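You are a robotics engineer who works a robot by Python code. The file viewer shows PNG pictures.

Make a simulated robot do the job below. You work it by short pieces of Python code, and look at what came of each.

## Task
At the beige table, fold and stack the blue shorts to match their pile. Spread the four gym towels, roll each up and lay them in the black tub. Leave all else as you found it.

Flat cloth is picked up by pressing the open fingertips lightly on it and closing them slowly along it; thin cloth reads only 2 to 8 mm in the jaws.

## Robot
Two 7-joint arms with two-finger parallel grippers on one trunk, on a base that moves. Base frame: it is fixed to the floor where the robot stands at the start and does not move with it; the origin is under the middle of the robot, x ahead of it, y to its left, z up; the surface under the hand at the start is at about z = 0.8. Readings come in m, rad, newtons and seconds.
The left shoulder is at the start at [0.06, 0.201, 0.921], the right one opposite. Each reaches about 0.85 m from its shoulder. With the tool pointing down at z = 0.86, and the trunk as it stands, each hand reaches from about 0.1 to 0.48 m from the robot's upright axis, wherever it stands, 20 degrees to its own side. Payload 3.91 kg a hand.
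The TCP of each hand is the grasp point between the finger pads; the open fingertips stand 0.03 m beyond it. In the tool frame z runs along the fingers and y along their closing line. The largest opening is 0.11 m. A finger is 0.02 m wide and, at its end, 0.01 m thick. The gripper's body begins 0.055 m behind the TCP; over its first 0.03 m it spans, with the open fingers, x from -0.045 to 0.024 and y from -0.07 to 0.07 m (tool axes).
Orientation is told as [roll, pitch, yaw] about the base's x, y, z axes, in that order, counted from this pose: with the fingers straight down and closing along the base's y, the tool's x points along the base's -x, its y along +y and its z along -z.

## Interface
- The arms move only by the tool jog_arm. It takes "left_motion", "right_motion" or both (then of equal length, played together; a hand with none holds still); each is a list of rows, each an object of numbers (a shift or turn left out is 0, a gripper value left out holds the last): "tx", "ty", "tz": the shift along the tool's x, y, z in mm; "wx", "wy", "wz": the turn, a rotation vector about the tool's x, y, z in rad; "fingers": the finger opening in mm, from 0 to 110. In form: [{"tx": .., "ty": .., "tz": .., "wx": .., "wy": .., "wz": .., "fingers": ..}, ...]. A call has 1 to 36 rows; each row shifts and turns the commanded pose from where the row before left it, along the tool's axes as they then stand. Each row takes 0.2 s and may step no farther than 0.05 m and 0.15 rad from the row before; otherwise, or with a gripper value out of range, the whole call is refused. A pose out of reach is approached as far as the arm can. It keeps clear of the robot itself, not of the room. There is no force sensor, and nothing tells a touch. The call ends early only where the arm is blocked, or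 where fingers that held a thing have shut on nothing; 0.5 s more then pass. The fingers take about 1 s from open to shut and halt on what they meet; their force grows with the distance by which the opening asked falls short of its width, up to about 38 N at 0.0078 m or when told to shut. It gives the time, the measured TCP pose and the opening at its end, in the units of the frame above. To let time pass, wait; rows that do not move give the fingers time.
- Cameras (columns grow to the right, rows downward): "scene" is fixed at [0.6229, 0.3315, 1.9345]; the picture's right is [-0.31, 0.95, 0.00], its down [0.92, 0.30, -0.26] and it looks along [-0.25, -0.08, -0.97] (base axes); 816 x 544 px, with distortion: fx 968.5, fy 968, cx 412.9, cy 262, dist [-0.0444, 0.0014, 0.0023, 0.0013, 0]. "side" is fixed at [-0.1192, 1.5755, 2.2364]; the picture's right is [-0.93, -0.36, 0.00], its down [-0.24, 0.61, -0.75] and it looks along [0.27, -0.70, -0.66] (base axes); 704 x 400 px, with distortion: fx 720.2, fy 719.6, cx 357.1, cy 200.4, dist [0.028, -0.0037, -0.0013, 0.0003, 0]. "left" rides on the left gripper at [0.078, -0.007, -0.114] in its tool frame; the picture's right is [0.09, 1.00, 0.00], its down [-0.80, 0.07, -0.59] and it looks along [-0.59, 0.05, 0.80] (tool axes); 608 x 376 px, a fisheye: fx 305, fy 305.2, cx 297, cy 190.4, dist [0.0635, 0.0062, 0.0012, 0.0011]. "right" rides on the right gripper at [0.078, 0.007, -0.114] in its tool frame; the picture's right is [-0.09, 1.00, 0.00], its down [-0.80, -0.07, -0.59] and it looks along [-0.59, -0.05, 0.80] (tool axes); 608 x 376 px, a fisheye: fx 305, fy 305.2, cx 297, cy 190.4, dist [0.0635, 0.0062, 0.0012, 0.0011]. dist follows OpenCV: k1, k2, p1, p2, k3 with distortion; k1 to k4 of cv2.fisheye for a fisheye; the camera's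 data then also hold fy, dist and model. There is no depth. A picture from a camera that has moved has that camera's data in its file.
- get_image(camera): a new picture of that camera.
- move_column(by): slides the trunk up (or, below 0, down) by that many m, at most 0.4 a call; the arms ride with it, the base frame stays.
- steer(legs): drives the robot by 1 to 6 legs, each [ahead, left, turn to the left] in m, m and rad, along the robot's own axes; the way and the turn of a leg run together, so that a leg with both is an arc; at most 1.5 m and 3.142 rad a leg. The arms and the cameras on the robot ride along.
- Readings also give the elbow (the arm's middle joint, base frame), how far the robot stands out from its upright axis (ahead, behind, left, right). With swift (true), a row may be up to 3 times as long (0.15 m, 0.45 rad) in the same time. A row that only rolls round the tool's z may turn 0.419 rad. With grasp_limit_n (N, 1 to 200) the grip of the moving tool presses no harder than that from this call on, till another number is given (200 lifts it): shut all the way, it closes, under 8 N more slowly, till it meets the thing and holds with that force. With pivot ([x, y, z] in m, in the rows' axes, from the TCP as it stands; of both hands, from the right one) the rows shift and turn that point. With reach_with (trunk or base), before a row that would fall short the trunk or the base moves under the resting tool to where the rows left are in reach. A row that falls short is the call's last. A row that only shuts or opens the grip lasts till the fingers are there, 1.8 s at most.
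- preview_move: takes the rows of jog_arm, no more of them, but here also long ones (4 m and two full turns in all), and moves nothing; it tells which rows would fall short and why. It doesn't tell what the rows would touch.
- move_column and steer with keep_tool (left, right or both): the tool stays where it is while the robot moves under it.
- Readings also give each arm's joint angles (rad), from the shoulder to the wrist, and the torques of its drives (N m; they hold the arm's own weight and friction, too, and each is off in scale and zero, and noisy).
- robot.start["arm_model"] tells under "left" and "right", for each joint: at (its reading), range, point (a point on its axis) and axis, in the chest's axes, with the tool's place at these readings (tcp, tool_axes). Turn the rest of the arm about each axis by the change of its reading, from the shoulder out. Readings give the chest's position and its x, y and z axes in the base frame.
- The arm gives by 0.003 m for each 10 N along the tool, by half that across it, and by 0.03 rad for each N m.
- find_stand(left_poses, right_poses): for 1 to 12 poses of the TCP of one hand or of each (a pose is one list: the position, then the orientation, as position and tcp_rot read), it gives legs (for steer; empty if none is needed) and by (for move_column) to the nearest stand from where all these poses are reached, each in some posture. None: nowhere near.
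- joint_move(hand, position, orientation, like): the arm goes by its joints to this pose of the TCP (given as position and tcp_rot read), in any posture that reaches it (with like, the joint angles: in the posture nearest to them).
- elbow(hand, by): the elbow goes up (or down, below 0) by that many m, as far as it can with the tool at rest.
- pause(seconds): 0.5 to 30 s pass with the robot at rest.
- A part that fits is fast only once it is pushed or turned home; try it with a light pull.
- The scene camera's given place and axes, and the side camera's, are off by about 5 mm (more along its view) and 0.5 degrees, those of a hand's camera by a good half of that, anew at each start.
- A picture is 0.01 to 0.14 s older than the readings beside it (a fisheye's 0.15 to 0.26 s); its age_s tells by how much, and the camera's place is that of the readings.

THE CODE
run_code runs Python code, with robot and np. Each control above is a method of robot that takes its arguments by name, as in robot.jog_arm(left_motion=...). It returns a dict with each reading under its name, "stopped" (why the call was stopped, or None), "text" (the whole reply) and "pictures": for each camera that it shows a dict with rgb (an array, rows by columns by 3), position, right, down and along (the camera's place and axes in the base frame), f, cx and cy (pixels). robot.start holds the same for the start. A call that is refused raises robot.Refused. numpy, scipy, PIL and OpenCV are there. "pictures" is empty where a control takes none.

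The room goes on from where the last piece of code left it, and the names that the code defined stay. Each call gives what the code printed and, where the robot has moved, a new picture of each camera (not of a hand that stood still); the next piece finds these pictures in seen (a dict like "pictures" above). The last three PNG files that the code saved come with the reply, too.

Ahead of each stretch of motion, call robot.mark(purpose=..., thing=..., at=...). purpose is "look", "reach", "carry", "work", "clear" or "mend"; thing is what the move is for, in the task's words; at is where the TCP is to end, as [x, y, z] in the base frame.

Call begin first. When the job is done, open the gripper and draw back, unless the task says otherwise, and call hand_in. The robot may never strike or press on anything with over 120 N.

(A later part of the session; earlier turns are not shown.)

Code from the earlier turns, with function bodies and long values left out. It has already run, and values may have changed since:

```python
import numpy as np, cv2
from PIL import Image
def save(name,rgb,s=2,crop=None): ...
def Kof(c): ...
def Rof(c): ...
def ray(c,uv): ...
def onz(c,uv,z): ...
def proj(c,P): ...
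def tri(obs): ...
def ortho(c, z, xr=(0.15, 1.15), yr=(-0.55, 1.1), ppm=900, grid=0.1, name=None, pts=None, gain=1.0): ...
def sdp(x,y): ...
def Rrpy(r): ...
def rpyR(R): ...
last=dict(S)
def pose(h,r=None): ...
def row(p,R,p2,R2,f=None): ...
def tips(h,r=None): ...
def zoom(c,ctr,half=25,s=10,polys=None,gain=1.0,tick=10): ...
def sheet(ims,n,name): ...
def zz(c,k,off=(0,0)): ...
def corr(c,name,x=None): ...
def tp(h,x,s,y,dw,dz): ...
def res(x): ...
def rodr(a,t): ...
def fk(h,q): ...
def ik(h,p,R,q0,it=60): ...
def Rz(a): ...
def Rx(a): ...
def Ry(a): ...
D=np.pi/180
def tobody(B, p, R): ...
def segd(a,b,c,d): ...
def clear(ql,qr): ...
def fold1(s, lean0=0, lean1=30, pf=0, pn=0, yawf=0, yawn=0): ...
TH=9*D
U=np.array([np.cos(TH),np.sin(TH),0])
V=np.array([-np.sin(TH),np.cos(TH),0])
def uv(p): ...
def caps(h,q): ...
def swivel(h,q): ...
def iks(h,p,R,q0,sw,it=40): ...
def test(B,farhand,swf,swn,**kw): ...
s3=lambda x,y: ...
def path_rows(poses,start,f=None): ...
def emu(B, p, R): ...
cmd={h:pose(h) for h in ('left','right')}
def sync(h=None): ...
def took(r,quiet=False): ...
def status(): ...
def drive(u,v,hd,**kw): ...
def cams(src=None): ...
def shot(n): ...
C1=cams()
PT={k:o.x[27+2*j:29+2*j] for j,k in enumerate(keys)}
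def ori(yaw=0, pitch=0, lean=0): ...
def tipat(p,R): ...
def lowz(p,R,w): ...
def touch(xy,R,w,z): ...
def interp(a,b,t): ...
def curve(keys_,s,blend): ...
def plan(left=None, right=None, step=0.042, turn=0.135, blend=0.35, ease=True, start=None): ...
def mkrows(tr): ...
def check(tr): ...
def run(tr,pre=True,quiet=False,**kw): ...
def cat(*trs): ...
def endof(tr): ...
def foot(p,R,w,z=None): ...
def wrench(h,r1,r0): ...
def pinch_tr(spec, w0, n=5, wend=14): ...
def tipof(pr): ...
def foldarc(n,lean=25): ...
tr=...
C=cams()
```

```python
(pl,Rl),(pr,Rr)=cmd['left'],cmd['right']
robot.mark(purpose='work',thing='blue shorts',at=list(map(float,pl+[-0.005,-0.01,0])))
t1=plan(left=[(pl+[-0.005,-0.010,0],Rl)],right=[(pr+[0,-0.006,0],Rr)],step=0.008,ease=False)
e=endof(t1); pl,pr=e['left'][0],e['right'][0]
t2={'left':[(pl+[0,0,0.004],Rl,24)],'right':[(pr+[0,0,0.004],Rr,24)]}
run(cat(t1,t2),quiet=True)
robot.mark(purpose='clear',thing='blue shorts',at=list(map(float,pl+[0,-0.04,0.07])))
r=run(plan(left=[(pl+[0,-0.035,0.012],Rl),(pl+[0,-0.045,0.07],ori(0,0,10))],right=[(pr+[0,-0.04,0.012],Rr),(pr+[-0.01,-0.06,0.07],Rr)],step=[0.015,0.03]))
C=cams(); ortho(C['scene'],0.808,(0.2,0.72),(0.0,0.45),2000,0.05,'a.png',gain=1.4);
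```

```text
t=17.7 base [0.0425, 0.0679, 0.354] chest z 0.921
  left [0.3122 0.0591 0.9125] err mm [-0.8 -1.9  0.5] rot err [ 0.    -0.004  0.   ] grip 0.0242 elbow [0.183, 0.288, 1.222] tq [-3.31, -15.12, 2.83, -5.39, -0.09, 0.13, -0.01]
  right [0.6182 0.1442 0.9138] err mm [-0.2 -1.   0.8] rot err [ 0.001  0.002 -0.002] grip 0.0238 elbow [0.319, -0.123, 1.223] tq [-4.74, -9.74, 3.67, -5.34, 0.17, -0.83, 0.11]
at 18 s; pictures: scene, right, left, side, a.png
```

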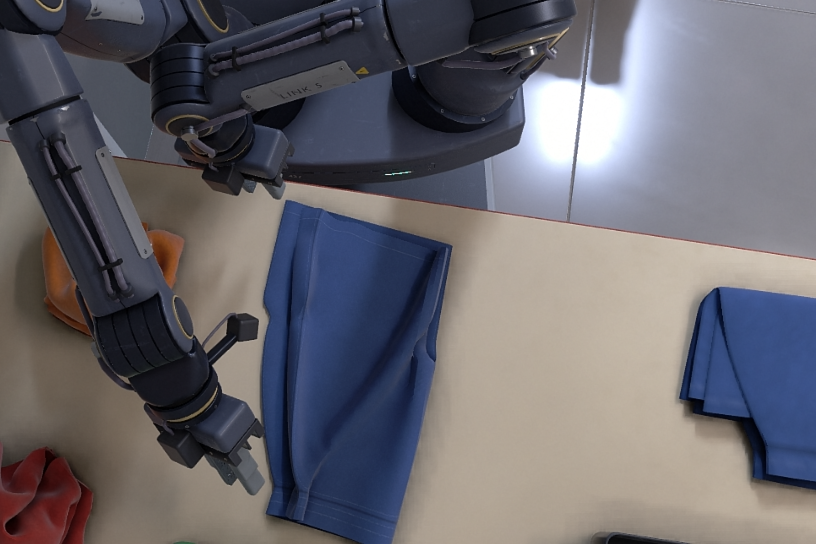

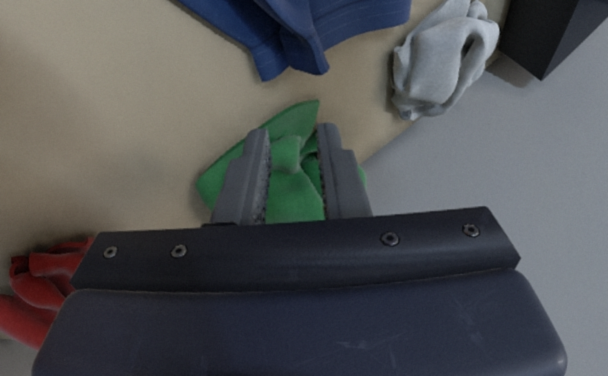

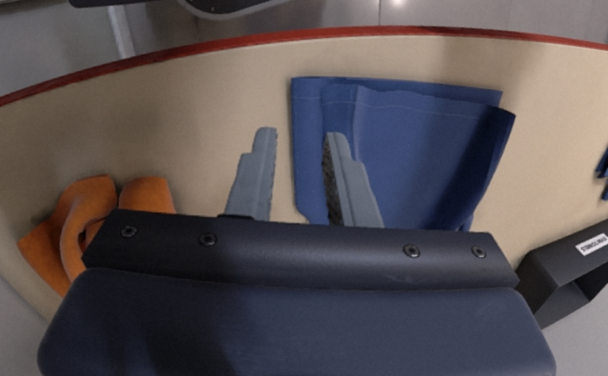

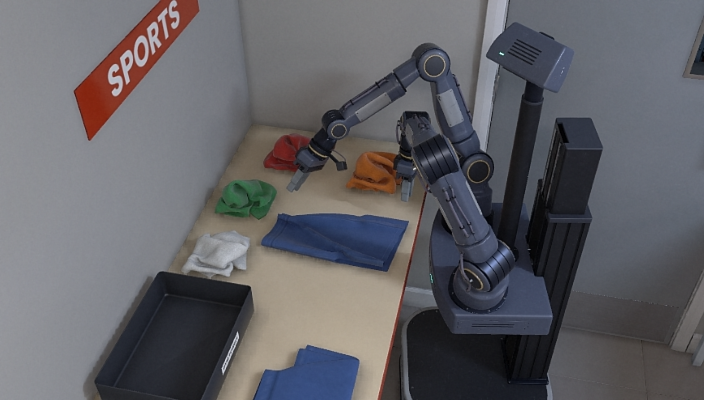

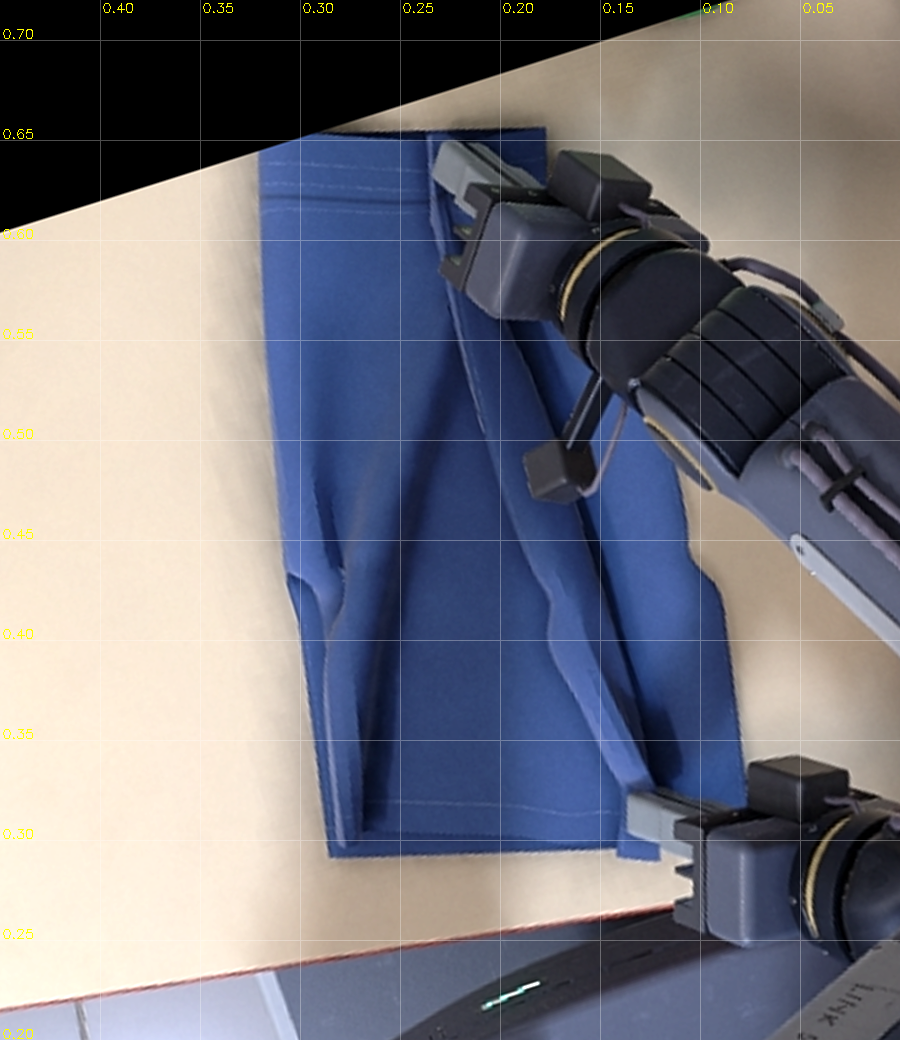

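```python
C=cams(); ortho(C['scene'],0.808,(0.25,0.7),(0.03,0.38),2400,0.05,'a.png',gain=1.5);
sheet([zoom(C['left'],(400,130),130,3,None,1.8,20),zoom(C['right'],(310,70),130,3,None,2.0,20)],2,'b.png')
save('c.png',np.clip(C['side']['rgb']*1.5,0,255).astype(np.uint8),7,(250,195,420,285))
```

```text
at 18 s; pictures: a.png, b.png, c.png
```

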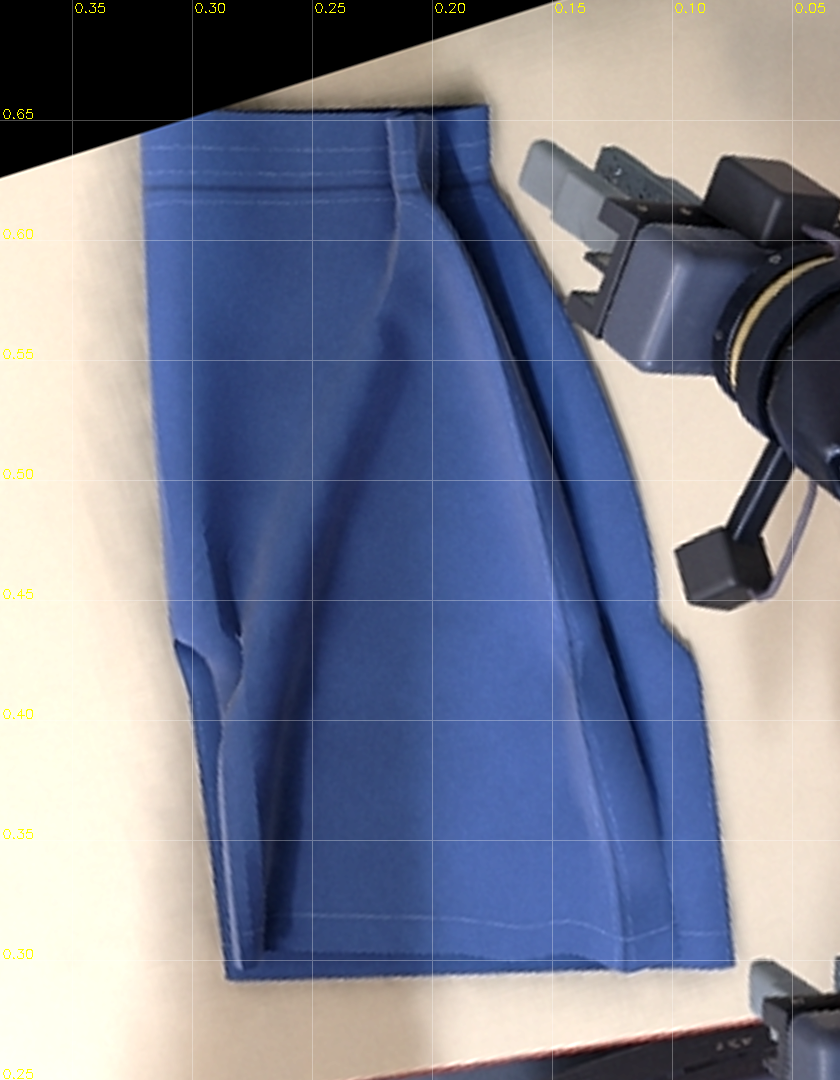

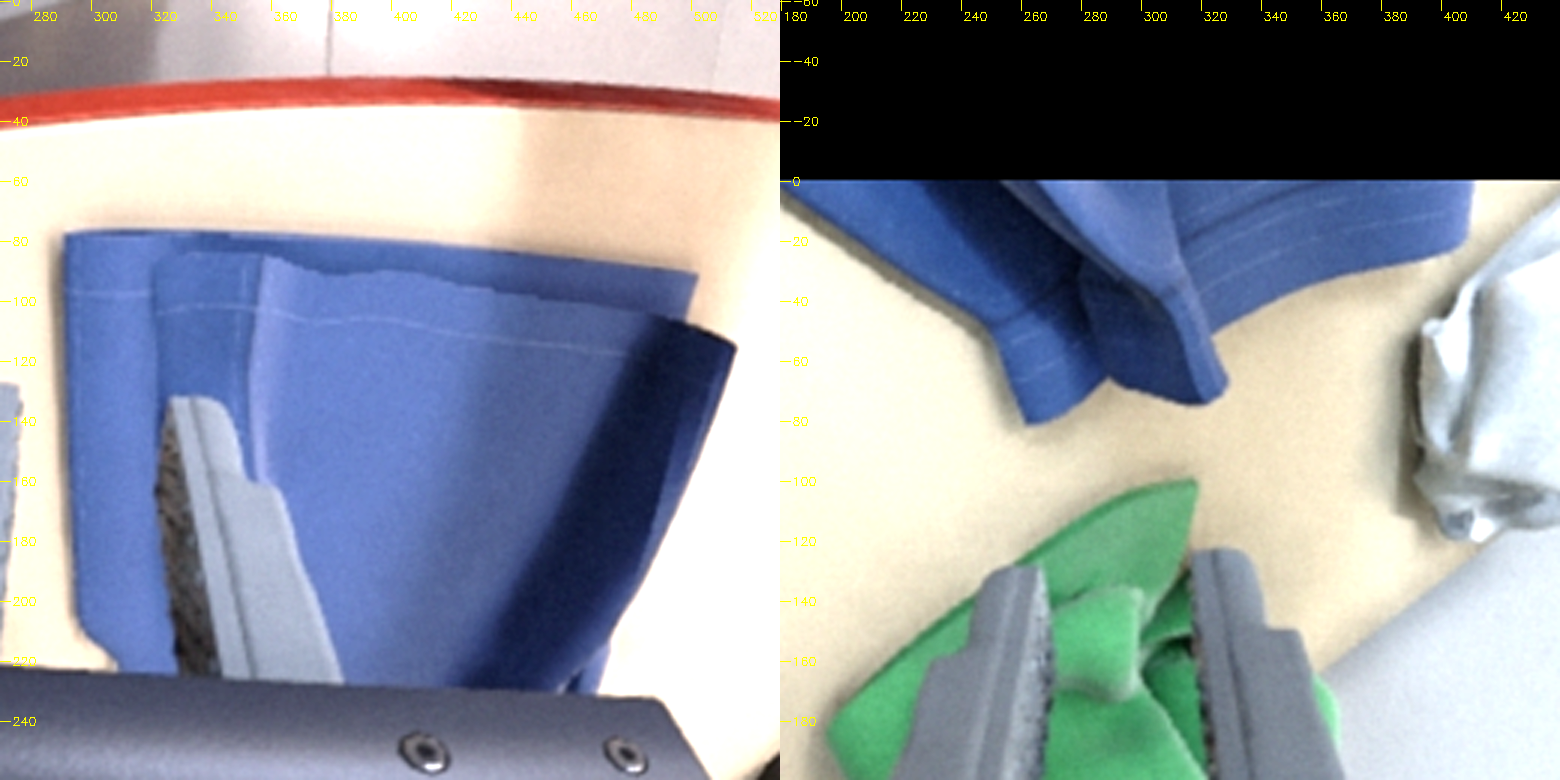

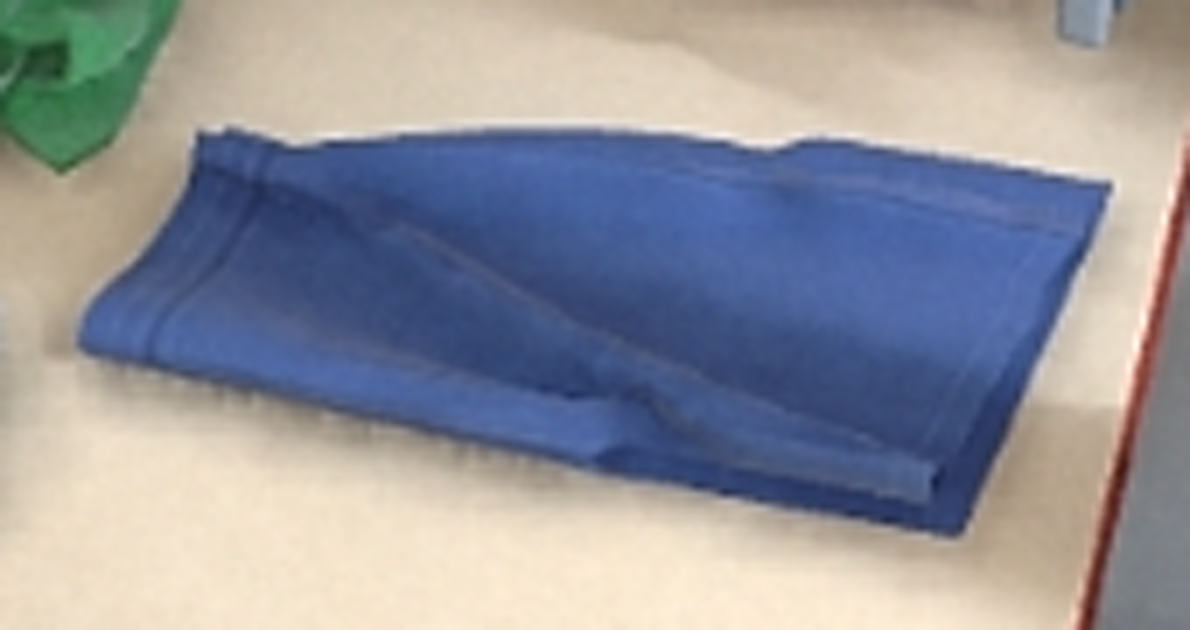

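```python
def lowpt(xyz,R,w):
    # TCP pose that puts the lowest fingertip corner region at xyz
    c=[R@np.array([x,s*(w/2000+y),0.03]) for x in (-.01,.01) for s in (-1,1) for y in (0,0.007)]
    zs=np.array([k[2] for k in c]); m=np.mean([k for k in c if k[2]<zs.min()+0.0015],axis=0); m[2]=zs.min()
    return np.array(xyz,float)-m
Rl=ori(0,0,22); Rr=Rx(25*D)@ori(0,15,0)
Lp=[lowpt(p,Rl,24) for p in ((0.345,0.15,0.86),(0.345,0.175,0.8065),(0.34,0.075,0.8055),(0.34,0.06,0.85))]
Rp=[lowpt(p,Rr,24) for p in ((0.615,0.225,0.865),(0.615,0.25,0.8075),(0.615,0.17,0.806),(0.61,0.15,0.85))]
tr=plan(left=[(p,Rl) for p in Lp],right=[(p,Rr) for p in Rp],step=[0.04,0.025,0.014,0.03],blend=0.2)
print(len(tr['left']),check(tr))
robot.mark(purpose='work',thing='blue shorts',at=list(map(float,Lp[-1])))
r=run(tr)
def look(z=0.808,xr=(0.25,0.7),yr=(0.0,0.4),ppm=2200,name='a.png',gain=1.4,cam='scene',pts=None):
    c=shot(cam); ortho(c,z,xr,yr,ppm,0.05,name,gain=gain,pts=pts); return c
look();
```

```text
14 every row is in reach
t=21.1 base [0.0425, 0.0679, 0.354] chest z 0.9205
  left [0.3388 0.065  0.8854] err mm [-1.2 -1.4  0.5] rot err [-0.002  0.     0.   ] grip 0.0242 elbow [0.217, 0.249, 1.2] tq [-3.78, -18.28, 3.01, -4.94, -0.06, 0.41, 0.02]
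  right [0.6122 0.1523 0.8869] err mm [ 0.3 -1.6  0.3] rot err [ 0.004 -0.003  0.002] grip 0.0238 elbow [0.35, -0.12, 1.205] tq [-5.34, -11.21, 4.57, -5.21, 0.33, -0.53, 0.07]
at 21 s; pictures: scene, right, left, side, a.png
```

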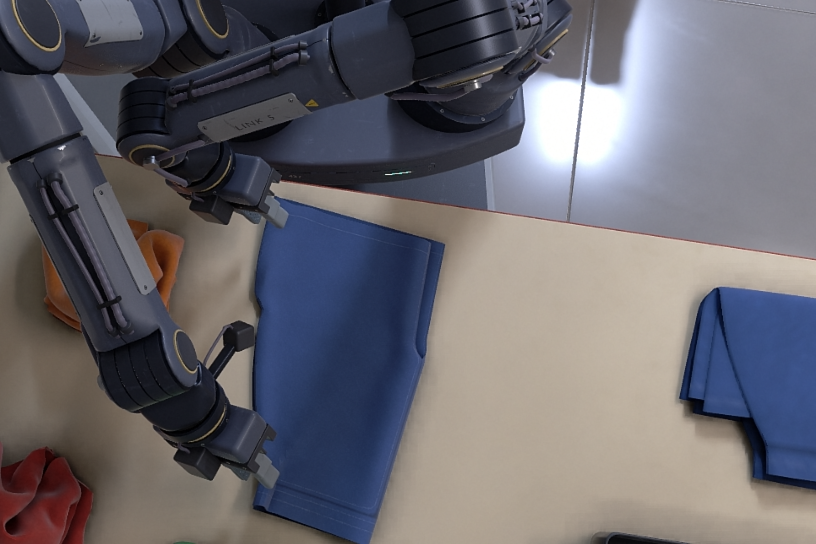

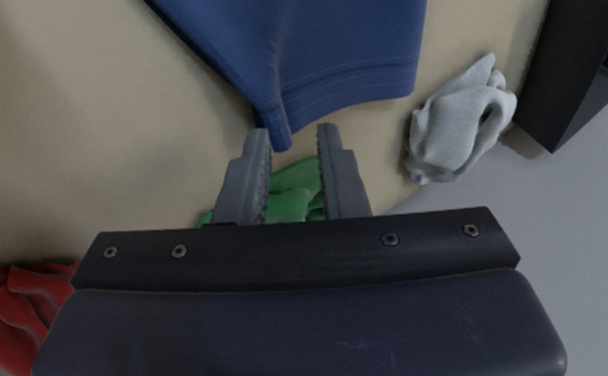

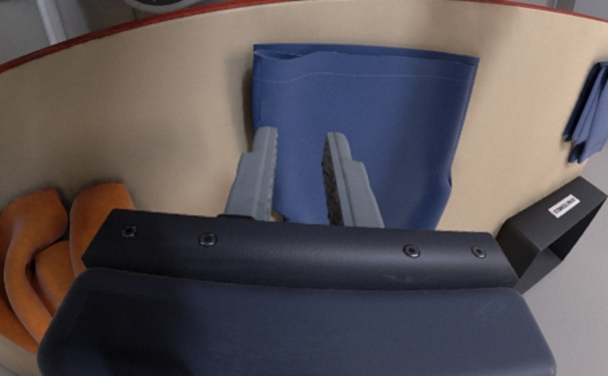

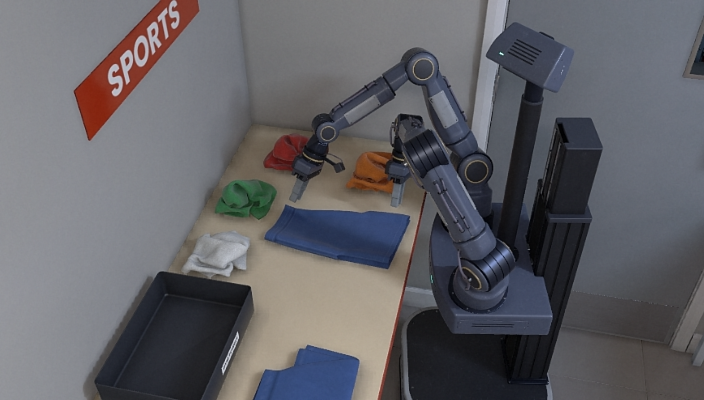

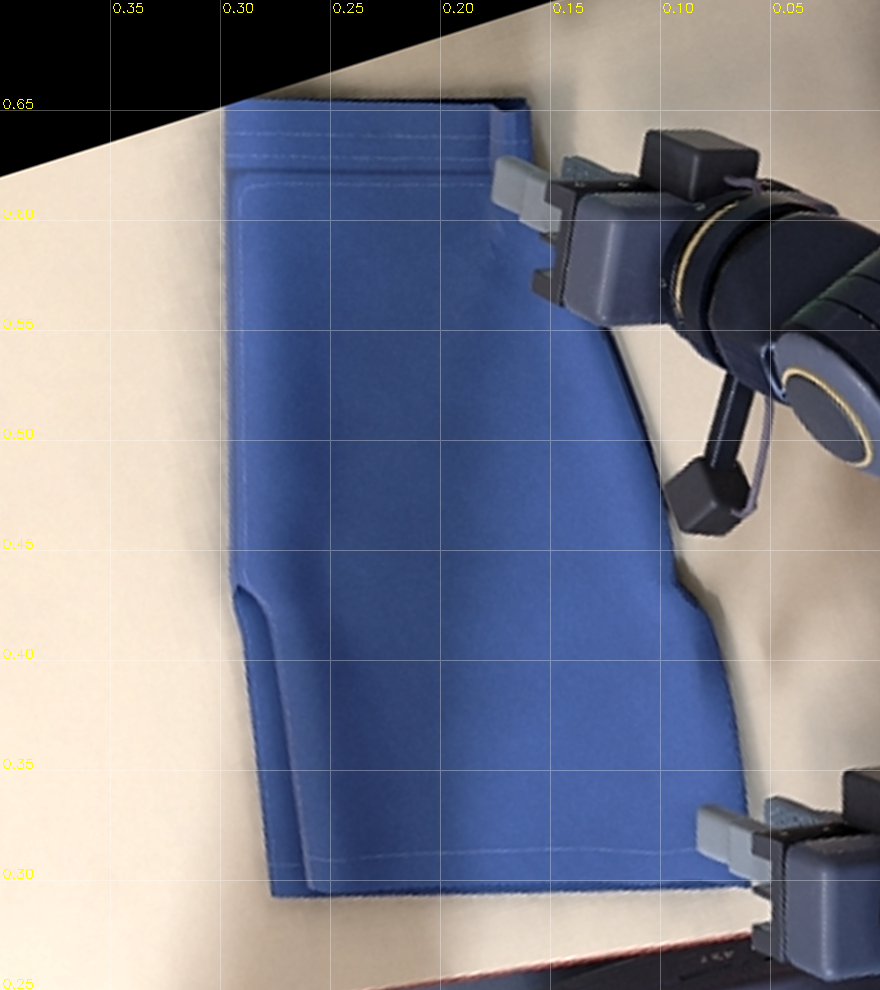

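```python
RL=ori(-90,-6,0); RR=ori(90,-6,0)
print(RL[:,2],RL[:,0],RR[:,2],RR[:,0])
# lean the wrists apart a little
RL=Rx(-6*D)@ori(-90); RR=Rx(6*D)@ori(90)
print(RL[:,2],RR[:,2])
pL=touch((0.44,0.260),RL,50,0.8035); pR=touch((0.44,0.120),RR,50,0.8035)
Rp=[lowpt(p,Rr,24) for p in ((0.632,0.2,0.86),(0.632,0.205,0.8075),(0.632,0.155,0.8055))]
t1=plan(left=[(pL+[0,0,0.06],RL,50),(pL,RL)],right=[(Rp[0],Rr),(Rp[1],Rr)],step=[0.04,0.016],blend=0.25)
t2=plan(right=[(Rp[2],Rr),(Rp[2]+[-0.01,-0.015,0.05],Rr),(pR+[0,0,0.06],RR,50),(pR,RR)],step=[0.013,0.03,0.04,0.016],blend=0.25,start=endof(t1))
t2['left']=[(pL,RL,None)]*len(t2['right'])
tr=cat(t1,t2); print(len(tr['left']),check(tr))
robot.mark(purpose='reach',thing='blue shorts',at=list(map(float,pL)))
r=run(t1,quiet=True)
robot.mark(purpose='work',thing='blue shorts',at=list(map(float,pR)))
r=run({'right':t2['right']})
look();
```

```text
[-0.      0.1045 -0.9945] [-0.      0.9945  0.1045] [-0.     -0.1045 -0.9945] [-0.     -0.9945  0.1045]
[ 0.     -0.1045 -0.9945] [ 0.      0.1045 -0.9945]
39 every row is in reach
t=29.6 base [0.0425, 0.0679, 0.354] chest z 0.9204
  left [0.4383 0.2623 0.8357] err mm [-1.7 -0.8  1.3] rot err [ 0.002 -0.002 -0.003] grip 0.0503 elbow [0.201, 0.459, 1.146] tq [-6.31, -16.99, 4.3, -3.44, 0.15, 0.03, 0.02]
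  right [0.4394 0.1157 0.8353] err mm [-0.6 -1.2  0.9] rot err [0.003 0.    0.   ] grip 0.0497 elbow [0.331, -0.143, 1.214] tq [-3.62, -7.58, 3.85, -3.3, 0.05, -0.04, 0.13]
at 30 s; pictures: scene, right, left, side, a.png
```

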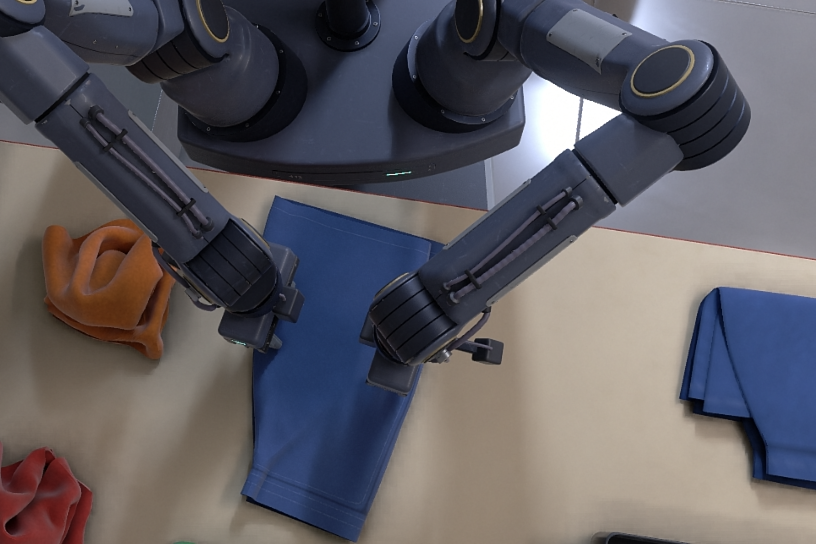

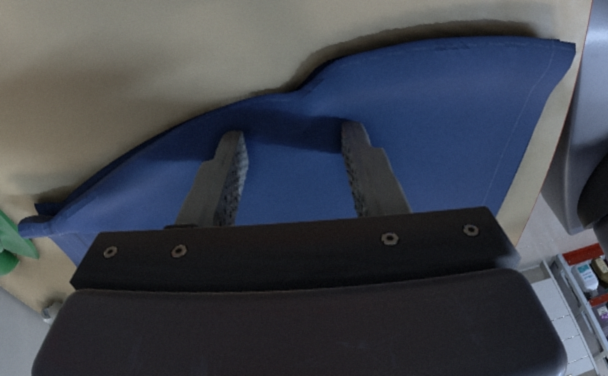

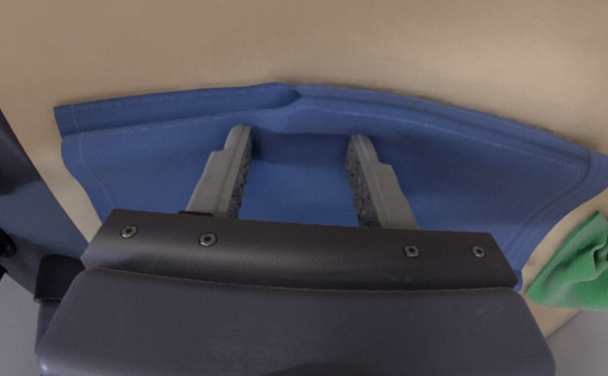

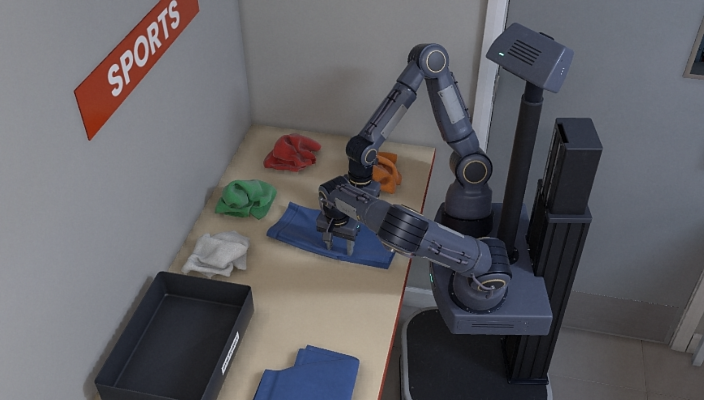

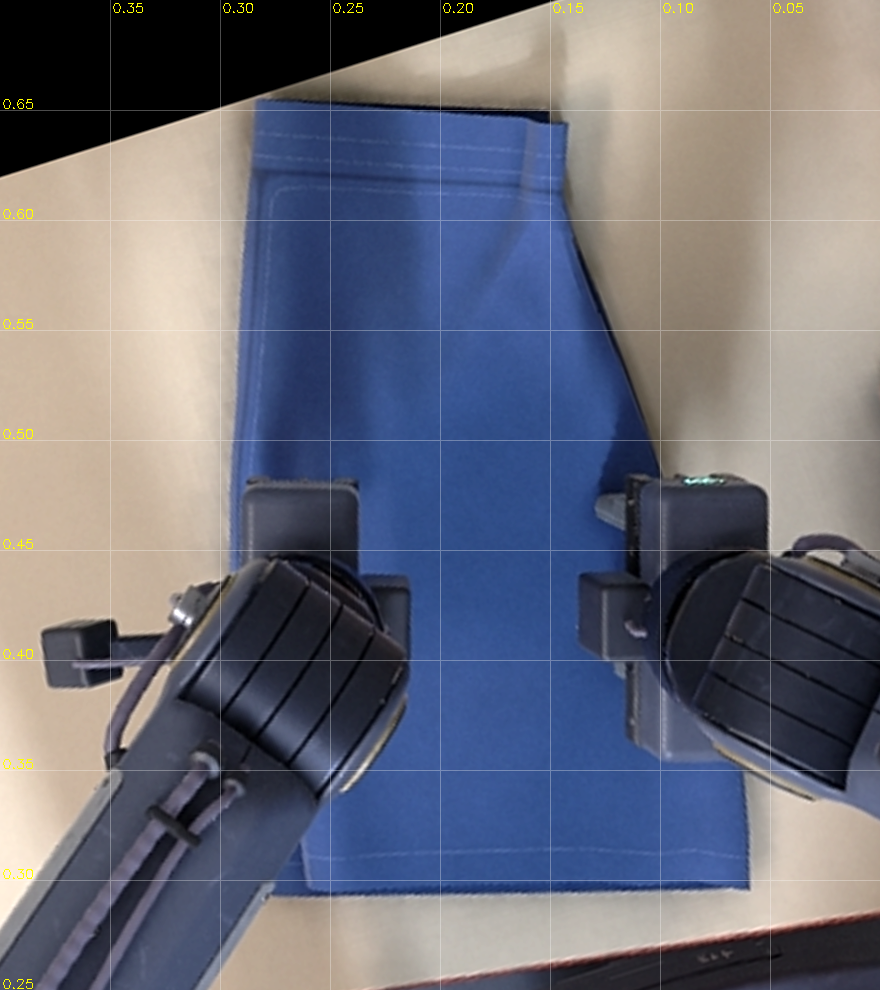

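```python
pL2=pL-[0,0,0.0018]; pR2=pR-[0,0,0.0022]
tr=cat({'left':[(pL2,RL,None)],'right':[(pR2,RR,None)]},pinch_tr({'left':(pL2,RL,0),'right':(pR2,RR,0)},50,5,16))
e=endof(tr)
tr=cat(tr,plan(left=[(e['left'][0]+[0,0,0.05],RL)],right=[(e['right'][0]+[0,0,0.05],RR)],step=0.02,ease=False,start=e))
robot.mark(purpose='work',thing='blue shorts',at=list(map(float,tr['left'][-1][0])))
r=run(tr)
look();
```

```text
t=39.7 base [0.0425, 0.0679, 0.354] chest z 0.9214
  left [0.4392 0.2622 0.8835] err mm [-0.8 -0.9  0.9] rot err [-0.001  0.003 -0.004] grip 0.008 elbow [0.188, 0.456, 1.159] tq [-5.98, -17.9, 4.42, -4.6, -0.05, 0.12, 0.02]
  right [0.4397 0.1149 0.8819] err mm [-0.3 -2.  -0.3] rot err [0.003 0.    0.001] grip 0.0084 elbow [0.309, -0.156, 1.224] tq [-2.91, -8.66, 3.86, -4.17, 0.0, 0.13, 0.07]
at 40 s; pictures: scene, right, left, side, a.png
```

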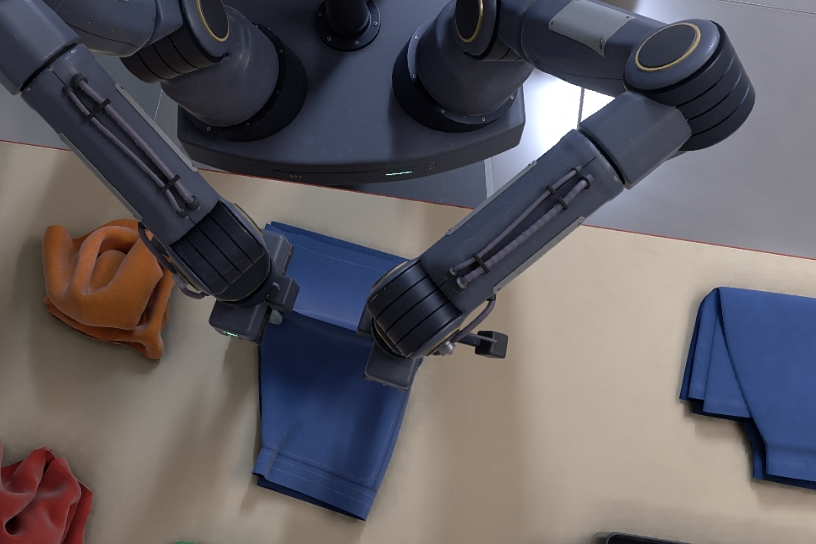

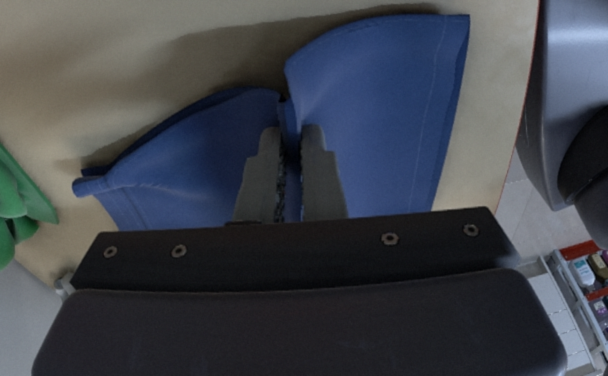

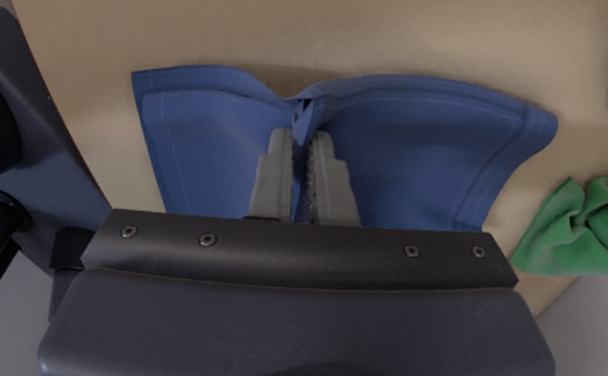

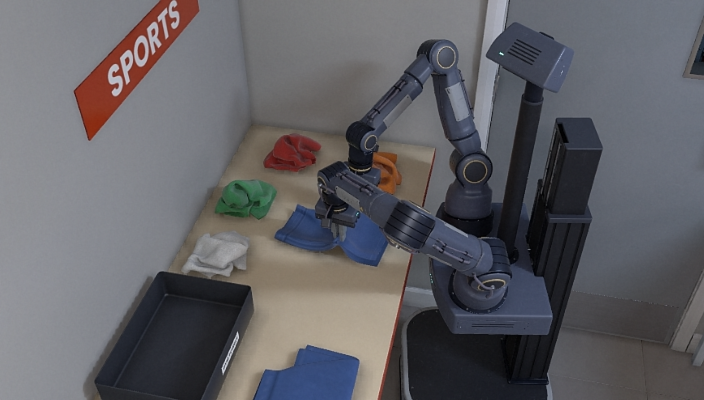

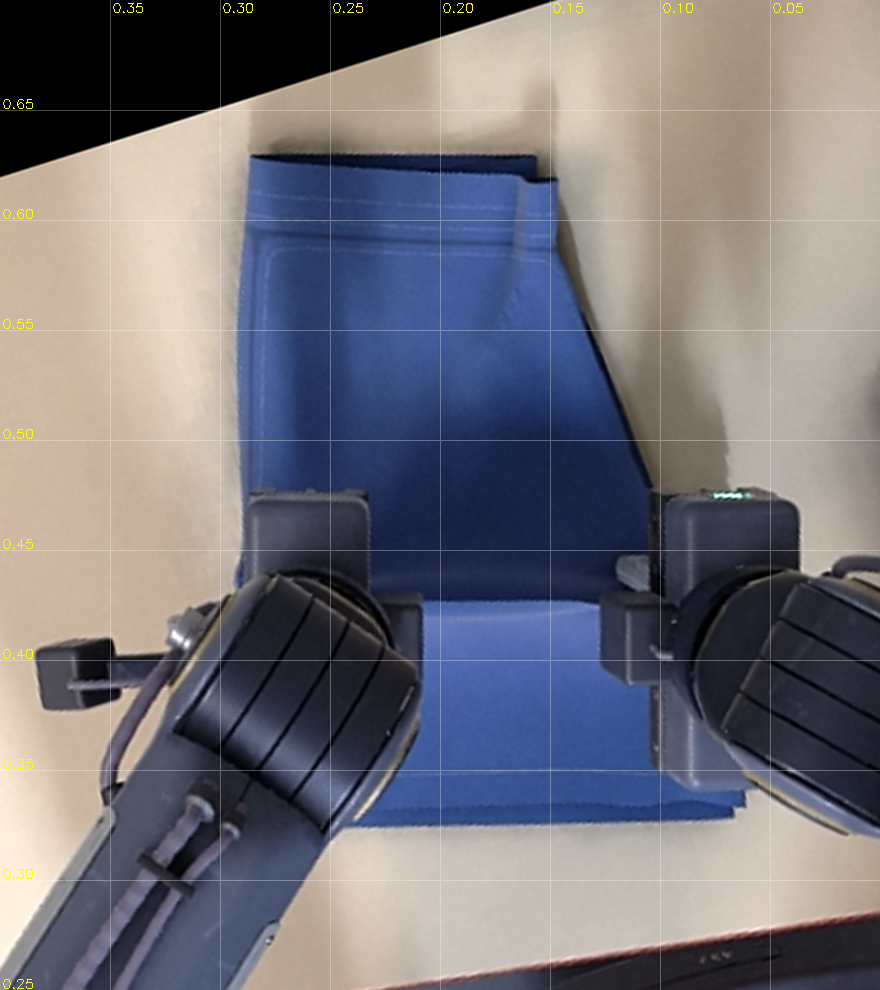

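```python
c=C1['left']
for z in (0,0.25,0.35): print('bucket',z,[uv(p).round(2) for p in onz(c,[(480,165),(500,180),(530,205),(495,235)],z)],'bin',[uv(p).round(2) for p in onz(c,[(548,205),(590,265)],z)])
def W(u,v,z): return U*u+V*v+np.array([0,0,z])
def pair(center,yaw,pitch,half=0.070,lean=6):
    # both fingertips on a line across; jaws close fore and aft; cameras outside
    G=Rz(yaw*D)@Ry(-pitch*D); out=[]
    for s in (1,-1):
        R=G@Rx(-s*lean*D)@ori(-90*s); out.append((tipat(np.array(center)+G@[0,s*half,0],R),R))
    return out
def pairplan(vs,**kw):
    P=[pair(*v[:3]) for v in vs]; f=[v[3] if len(v)>3 else None for v in vs]
    return plan(left=[(*p[0],g) for p,g in zip(P,f)],right=[(*p[1],g) for p,g in zip(P,f)],**kw)
def previewB(B,Ls,Rs):
    kw={}
    if Ls: kw['left_motion']=path_rows([emu(B,*x[:2]) for x in Ls],pose('left'))
    if Rs: kw['right_motion']=path_rows([emu(B,*x[:2]) for x in Rs],pose('right'))
    return robot.preview_move(**kw)['text']
for ub in (-0.06,-0.10):
    c_=W(ub,0.63,0); B=(c_[0],c_[1],TH,0.92)
    vs=[(W(0.43,0.661,1.04),9,15),(W(0.50,0.661,1.04),9,25),(W(0.48,0.661,0.97),9,35),(W(0.42,0.661,0.9),9,45),(W(0.362,0.661,0.84),9,55),(W(0.33,0.661,0.87),9,55)]
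    P=[pair(*v) for v in vs]
    print(ub,previewB(B,[p[0] for p in P],[p[1] for p in P]))
```

```text
bucket 0 [array([0.63, 1.52]), array([0.67, 1.68]), array([0.74, 2.  ]), array([0.99, 1.92])] bin [array([0.7 , 2.13]), array([1.05, 3.17])]
bucket 0.25 [array([0.54, 1.29]), array([0.57, 1.42]), array([0.63, 1.66]), array([0.81, 1.6 ])] bin [array([0.6 , 1.76]), array([0.86, 2.56])]
bucket 0.35 [array([0.51, 1.2 ]), array([0.53, 1.31]), array([0.58, 1.53]), array([0.75, 1.47])] bin [array([0.55, 1.62]), array([0.79, 2.32])]
-0.06 every row is in reach
-0.1 every row is in reach
at 40 s; pictures: scene, side
```

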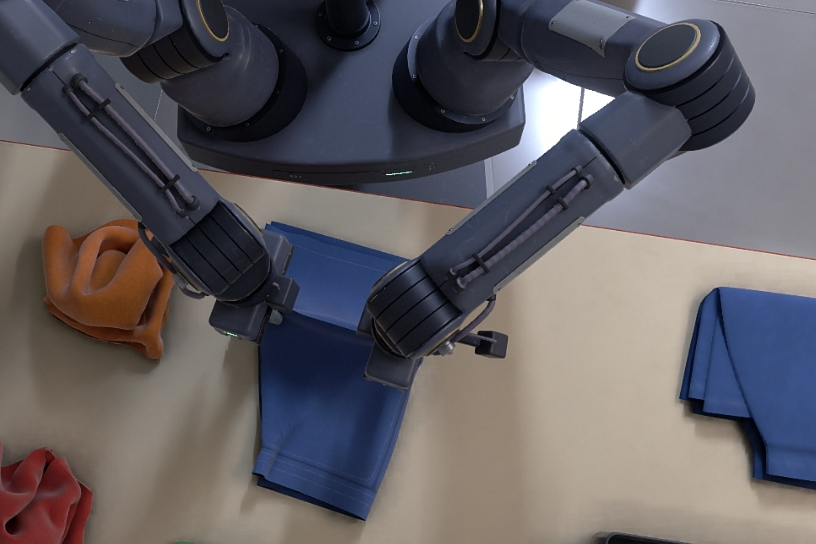

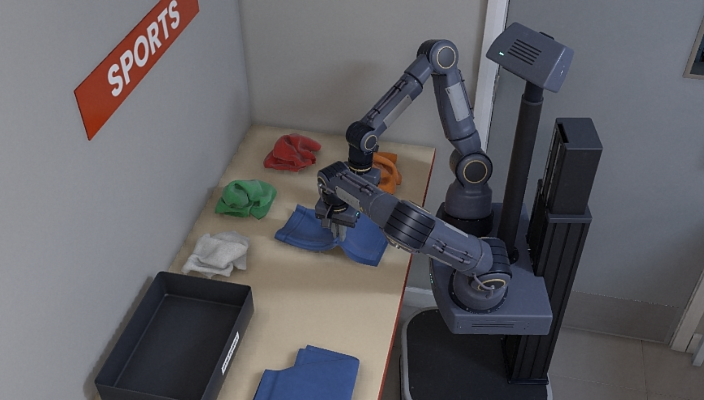

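```python
b=last['robot x, y, heading']; ctr=np.array([b[0],b[1],0])+Rz(b[2])@[0.49,0.03,1.05]
tr=pairplan([((0.445,0.195,0.98),2,3),(ctr,b[2]/D,12)],step=0.03)
robot.mark(purpose='carry',thing='blue shorts',at=list(map(float,W(0.36,0.731,0.86))))
r=run(tr)
if min(last['left_grip_width'],last['right_grip_width'])>0.005:
    r=drive(-0.07,0.63,9)
```

```text
t=42.1 base [0.0425, 0.0679, 0.354] chest z 0.921
  left [0.4592 0.331  1.0809] err mm [-1.3 -1.4  1.7] rot err [-0.001  0.    -0.   ] grip 0.0077 elbow [0.124, 0.433, 1.205] tq [-5.02, -15.62, 3.44, -5.52, -0.16, -0.19, -0.01]
  right [0.5098 0.1937 1.0794] err mm [-1.5 -1.4  0.2] rot err [-0.004  0.     0.003] grip 0.0083 elbow [0.332, -0.112, 1.217] tq [-3.85, -10.6, 4.27, -4.86, -0.37, -0.33, 0.06]
t=45.6 base [-0.1643, 0.6066, 0.159] chest z 0.921
  left [0.294  0.7857 1.0803] err mm [0. 0. 0.] rot err [0. 0. 0.] grip 0.0078 elbow [-0.016, 0.951, 1.205] tq [-4.74, -17.05, 3.73, -5.75, -0.16, -0.11, 0.02]
  right [0.3176 0.6408 1.0789] err mm [0. 0. 0.] rot err [0. 0. 0.] grip 0.0083 elbow [0.084, 0.376, 1.217] tq [-4.72, -10.87, 4.85, -5.11, -0.25, -0.19, 0.09]
base uv [-0.0674  0.6248]
at 46 s; pictures: scene, right, left, side
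```

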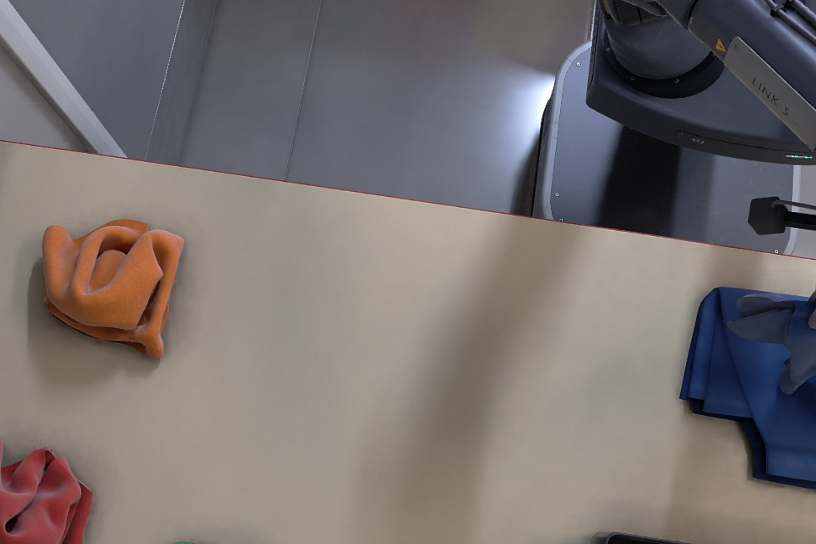

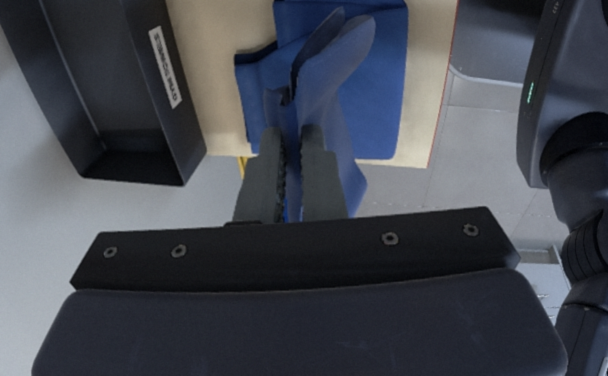

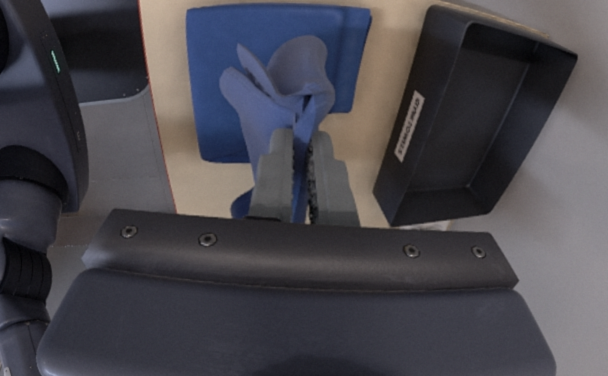

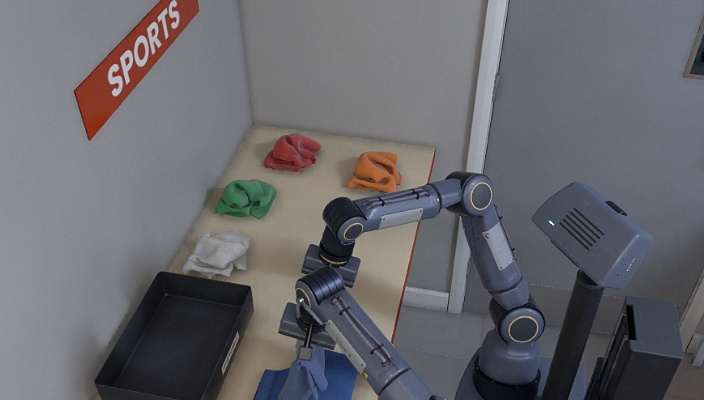

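```python
C=cams()
def orthoT(c,z,ur,vr,ppm=1500,name=None,gain=1.3,pts=None,grid=0.05):
    # map in the table's axes: up=u (depth), left=v
    d=dict(c); M=Rz(-TH)
    for k in ('position','right','down','along'): d[k]=M@np.array(c[k])
    return ortho(d,z,ur,vr,ppm,grid,name,pts,gain)
PILE=[(0.551,0.627),(0.55,0.766),(0.341,0.556),(0.491,0.55),(0.338,0.76)]
a=orthoT(C['left'],0.824,(0.25,0.7),(0.45,0.85),1700,pts=PILE,gain=1.6); b=orthoT(C['right'],0.824,(0.25,0.7),(0.45,0.85),1700,pts=PILE,gain=1.6)
Image.fromarray(np.hstack([a,b])).save('a.png')
sheet([zoom(C['left'],(290,100),100,4,None,1.8,20),zoom(C['right'],(320,100),100,4,None,2.0,20)],2,'b.png')
sheet([zoom(C['side'],(305,360),50,7,None,1.8,20),zoom(C['scene'],(766,340),50,7,None,2.0,20)],2,'c.png')
```

```text
at 46 s; pictures: a.png, b.png, c.png
```

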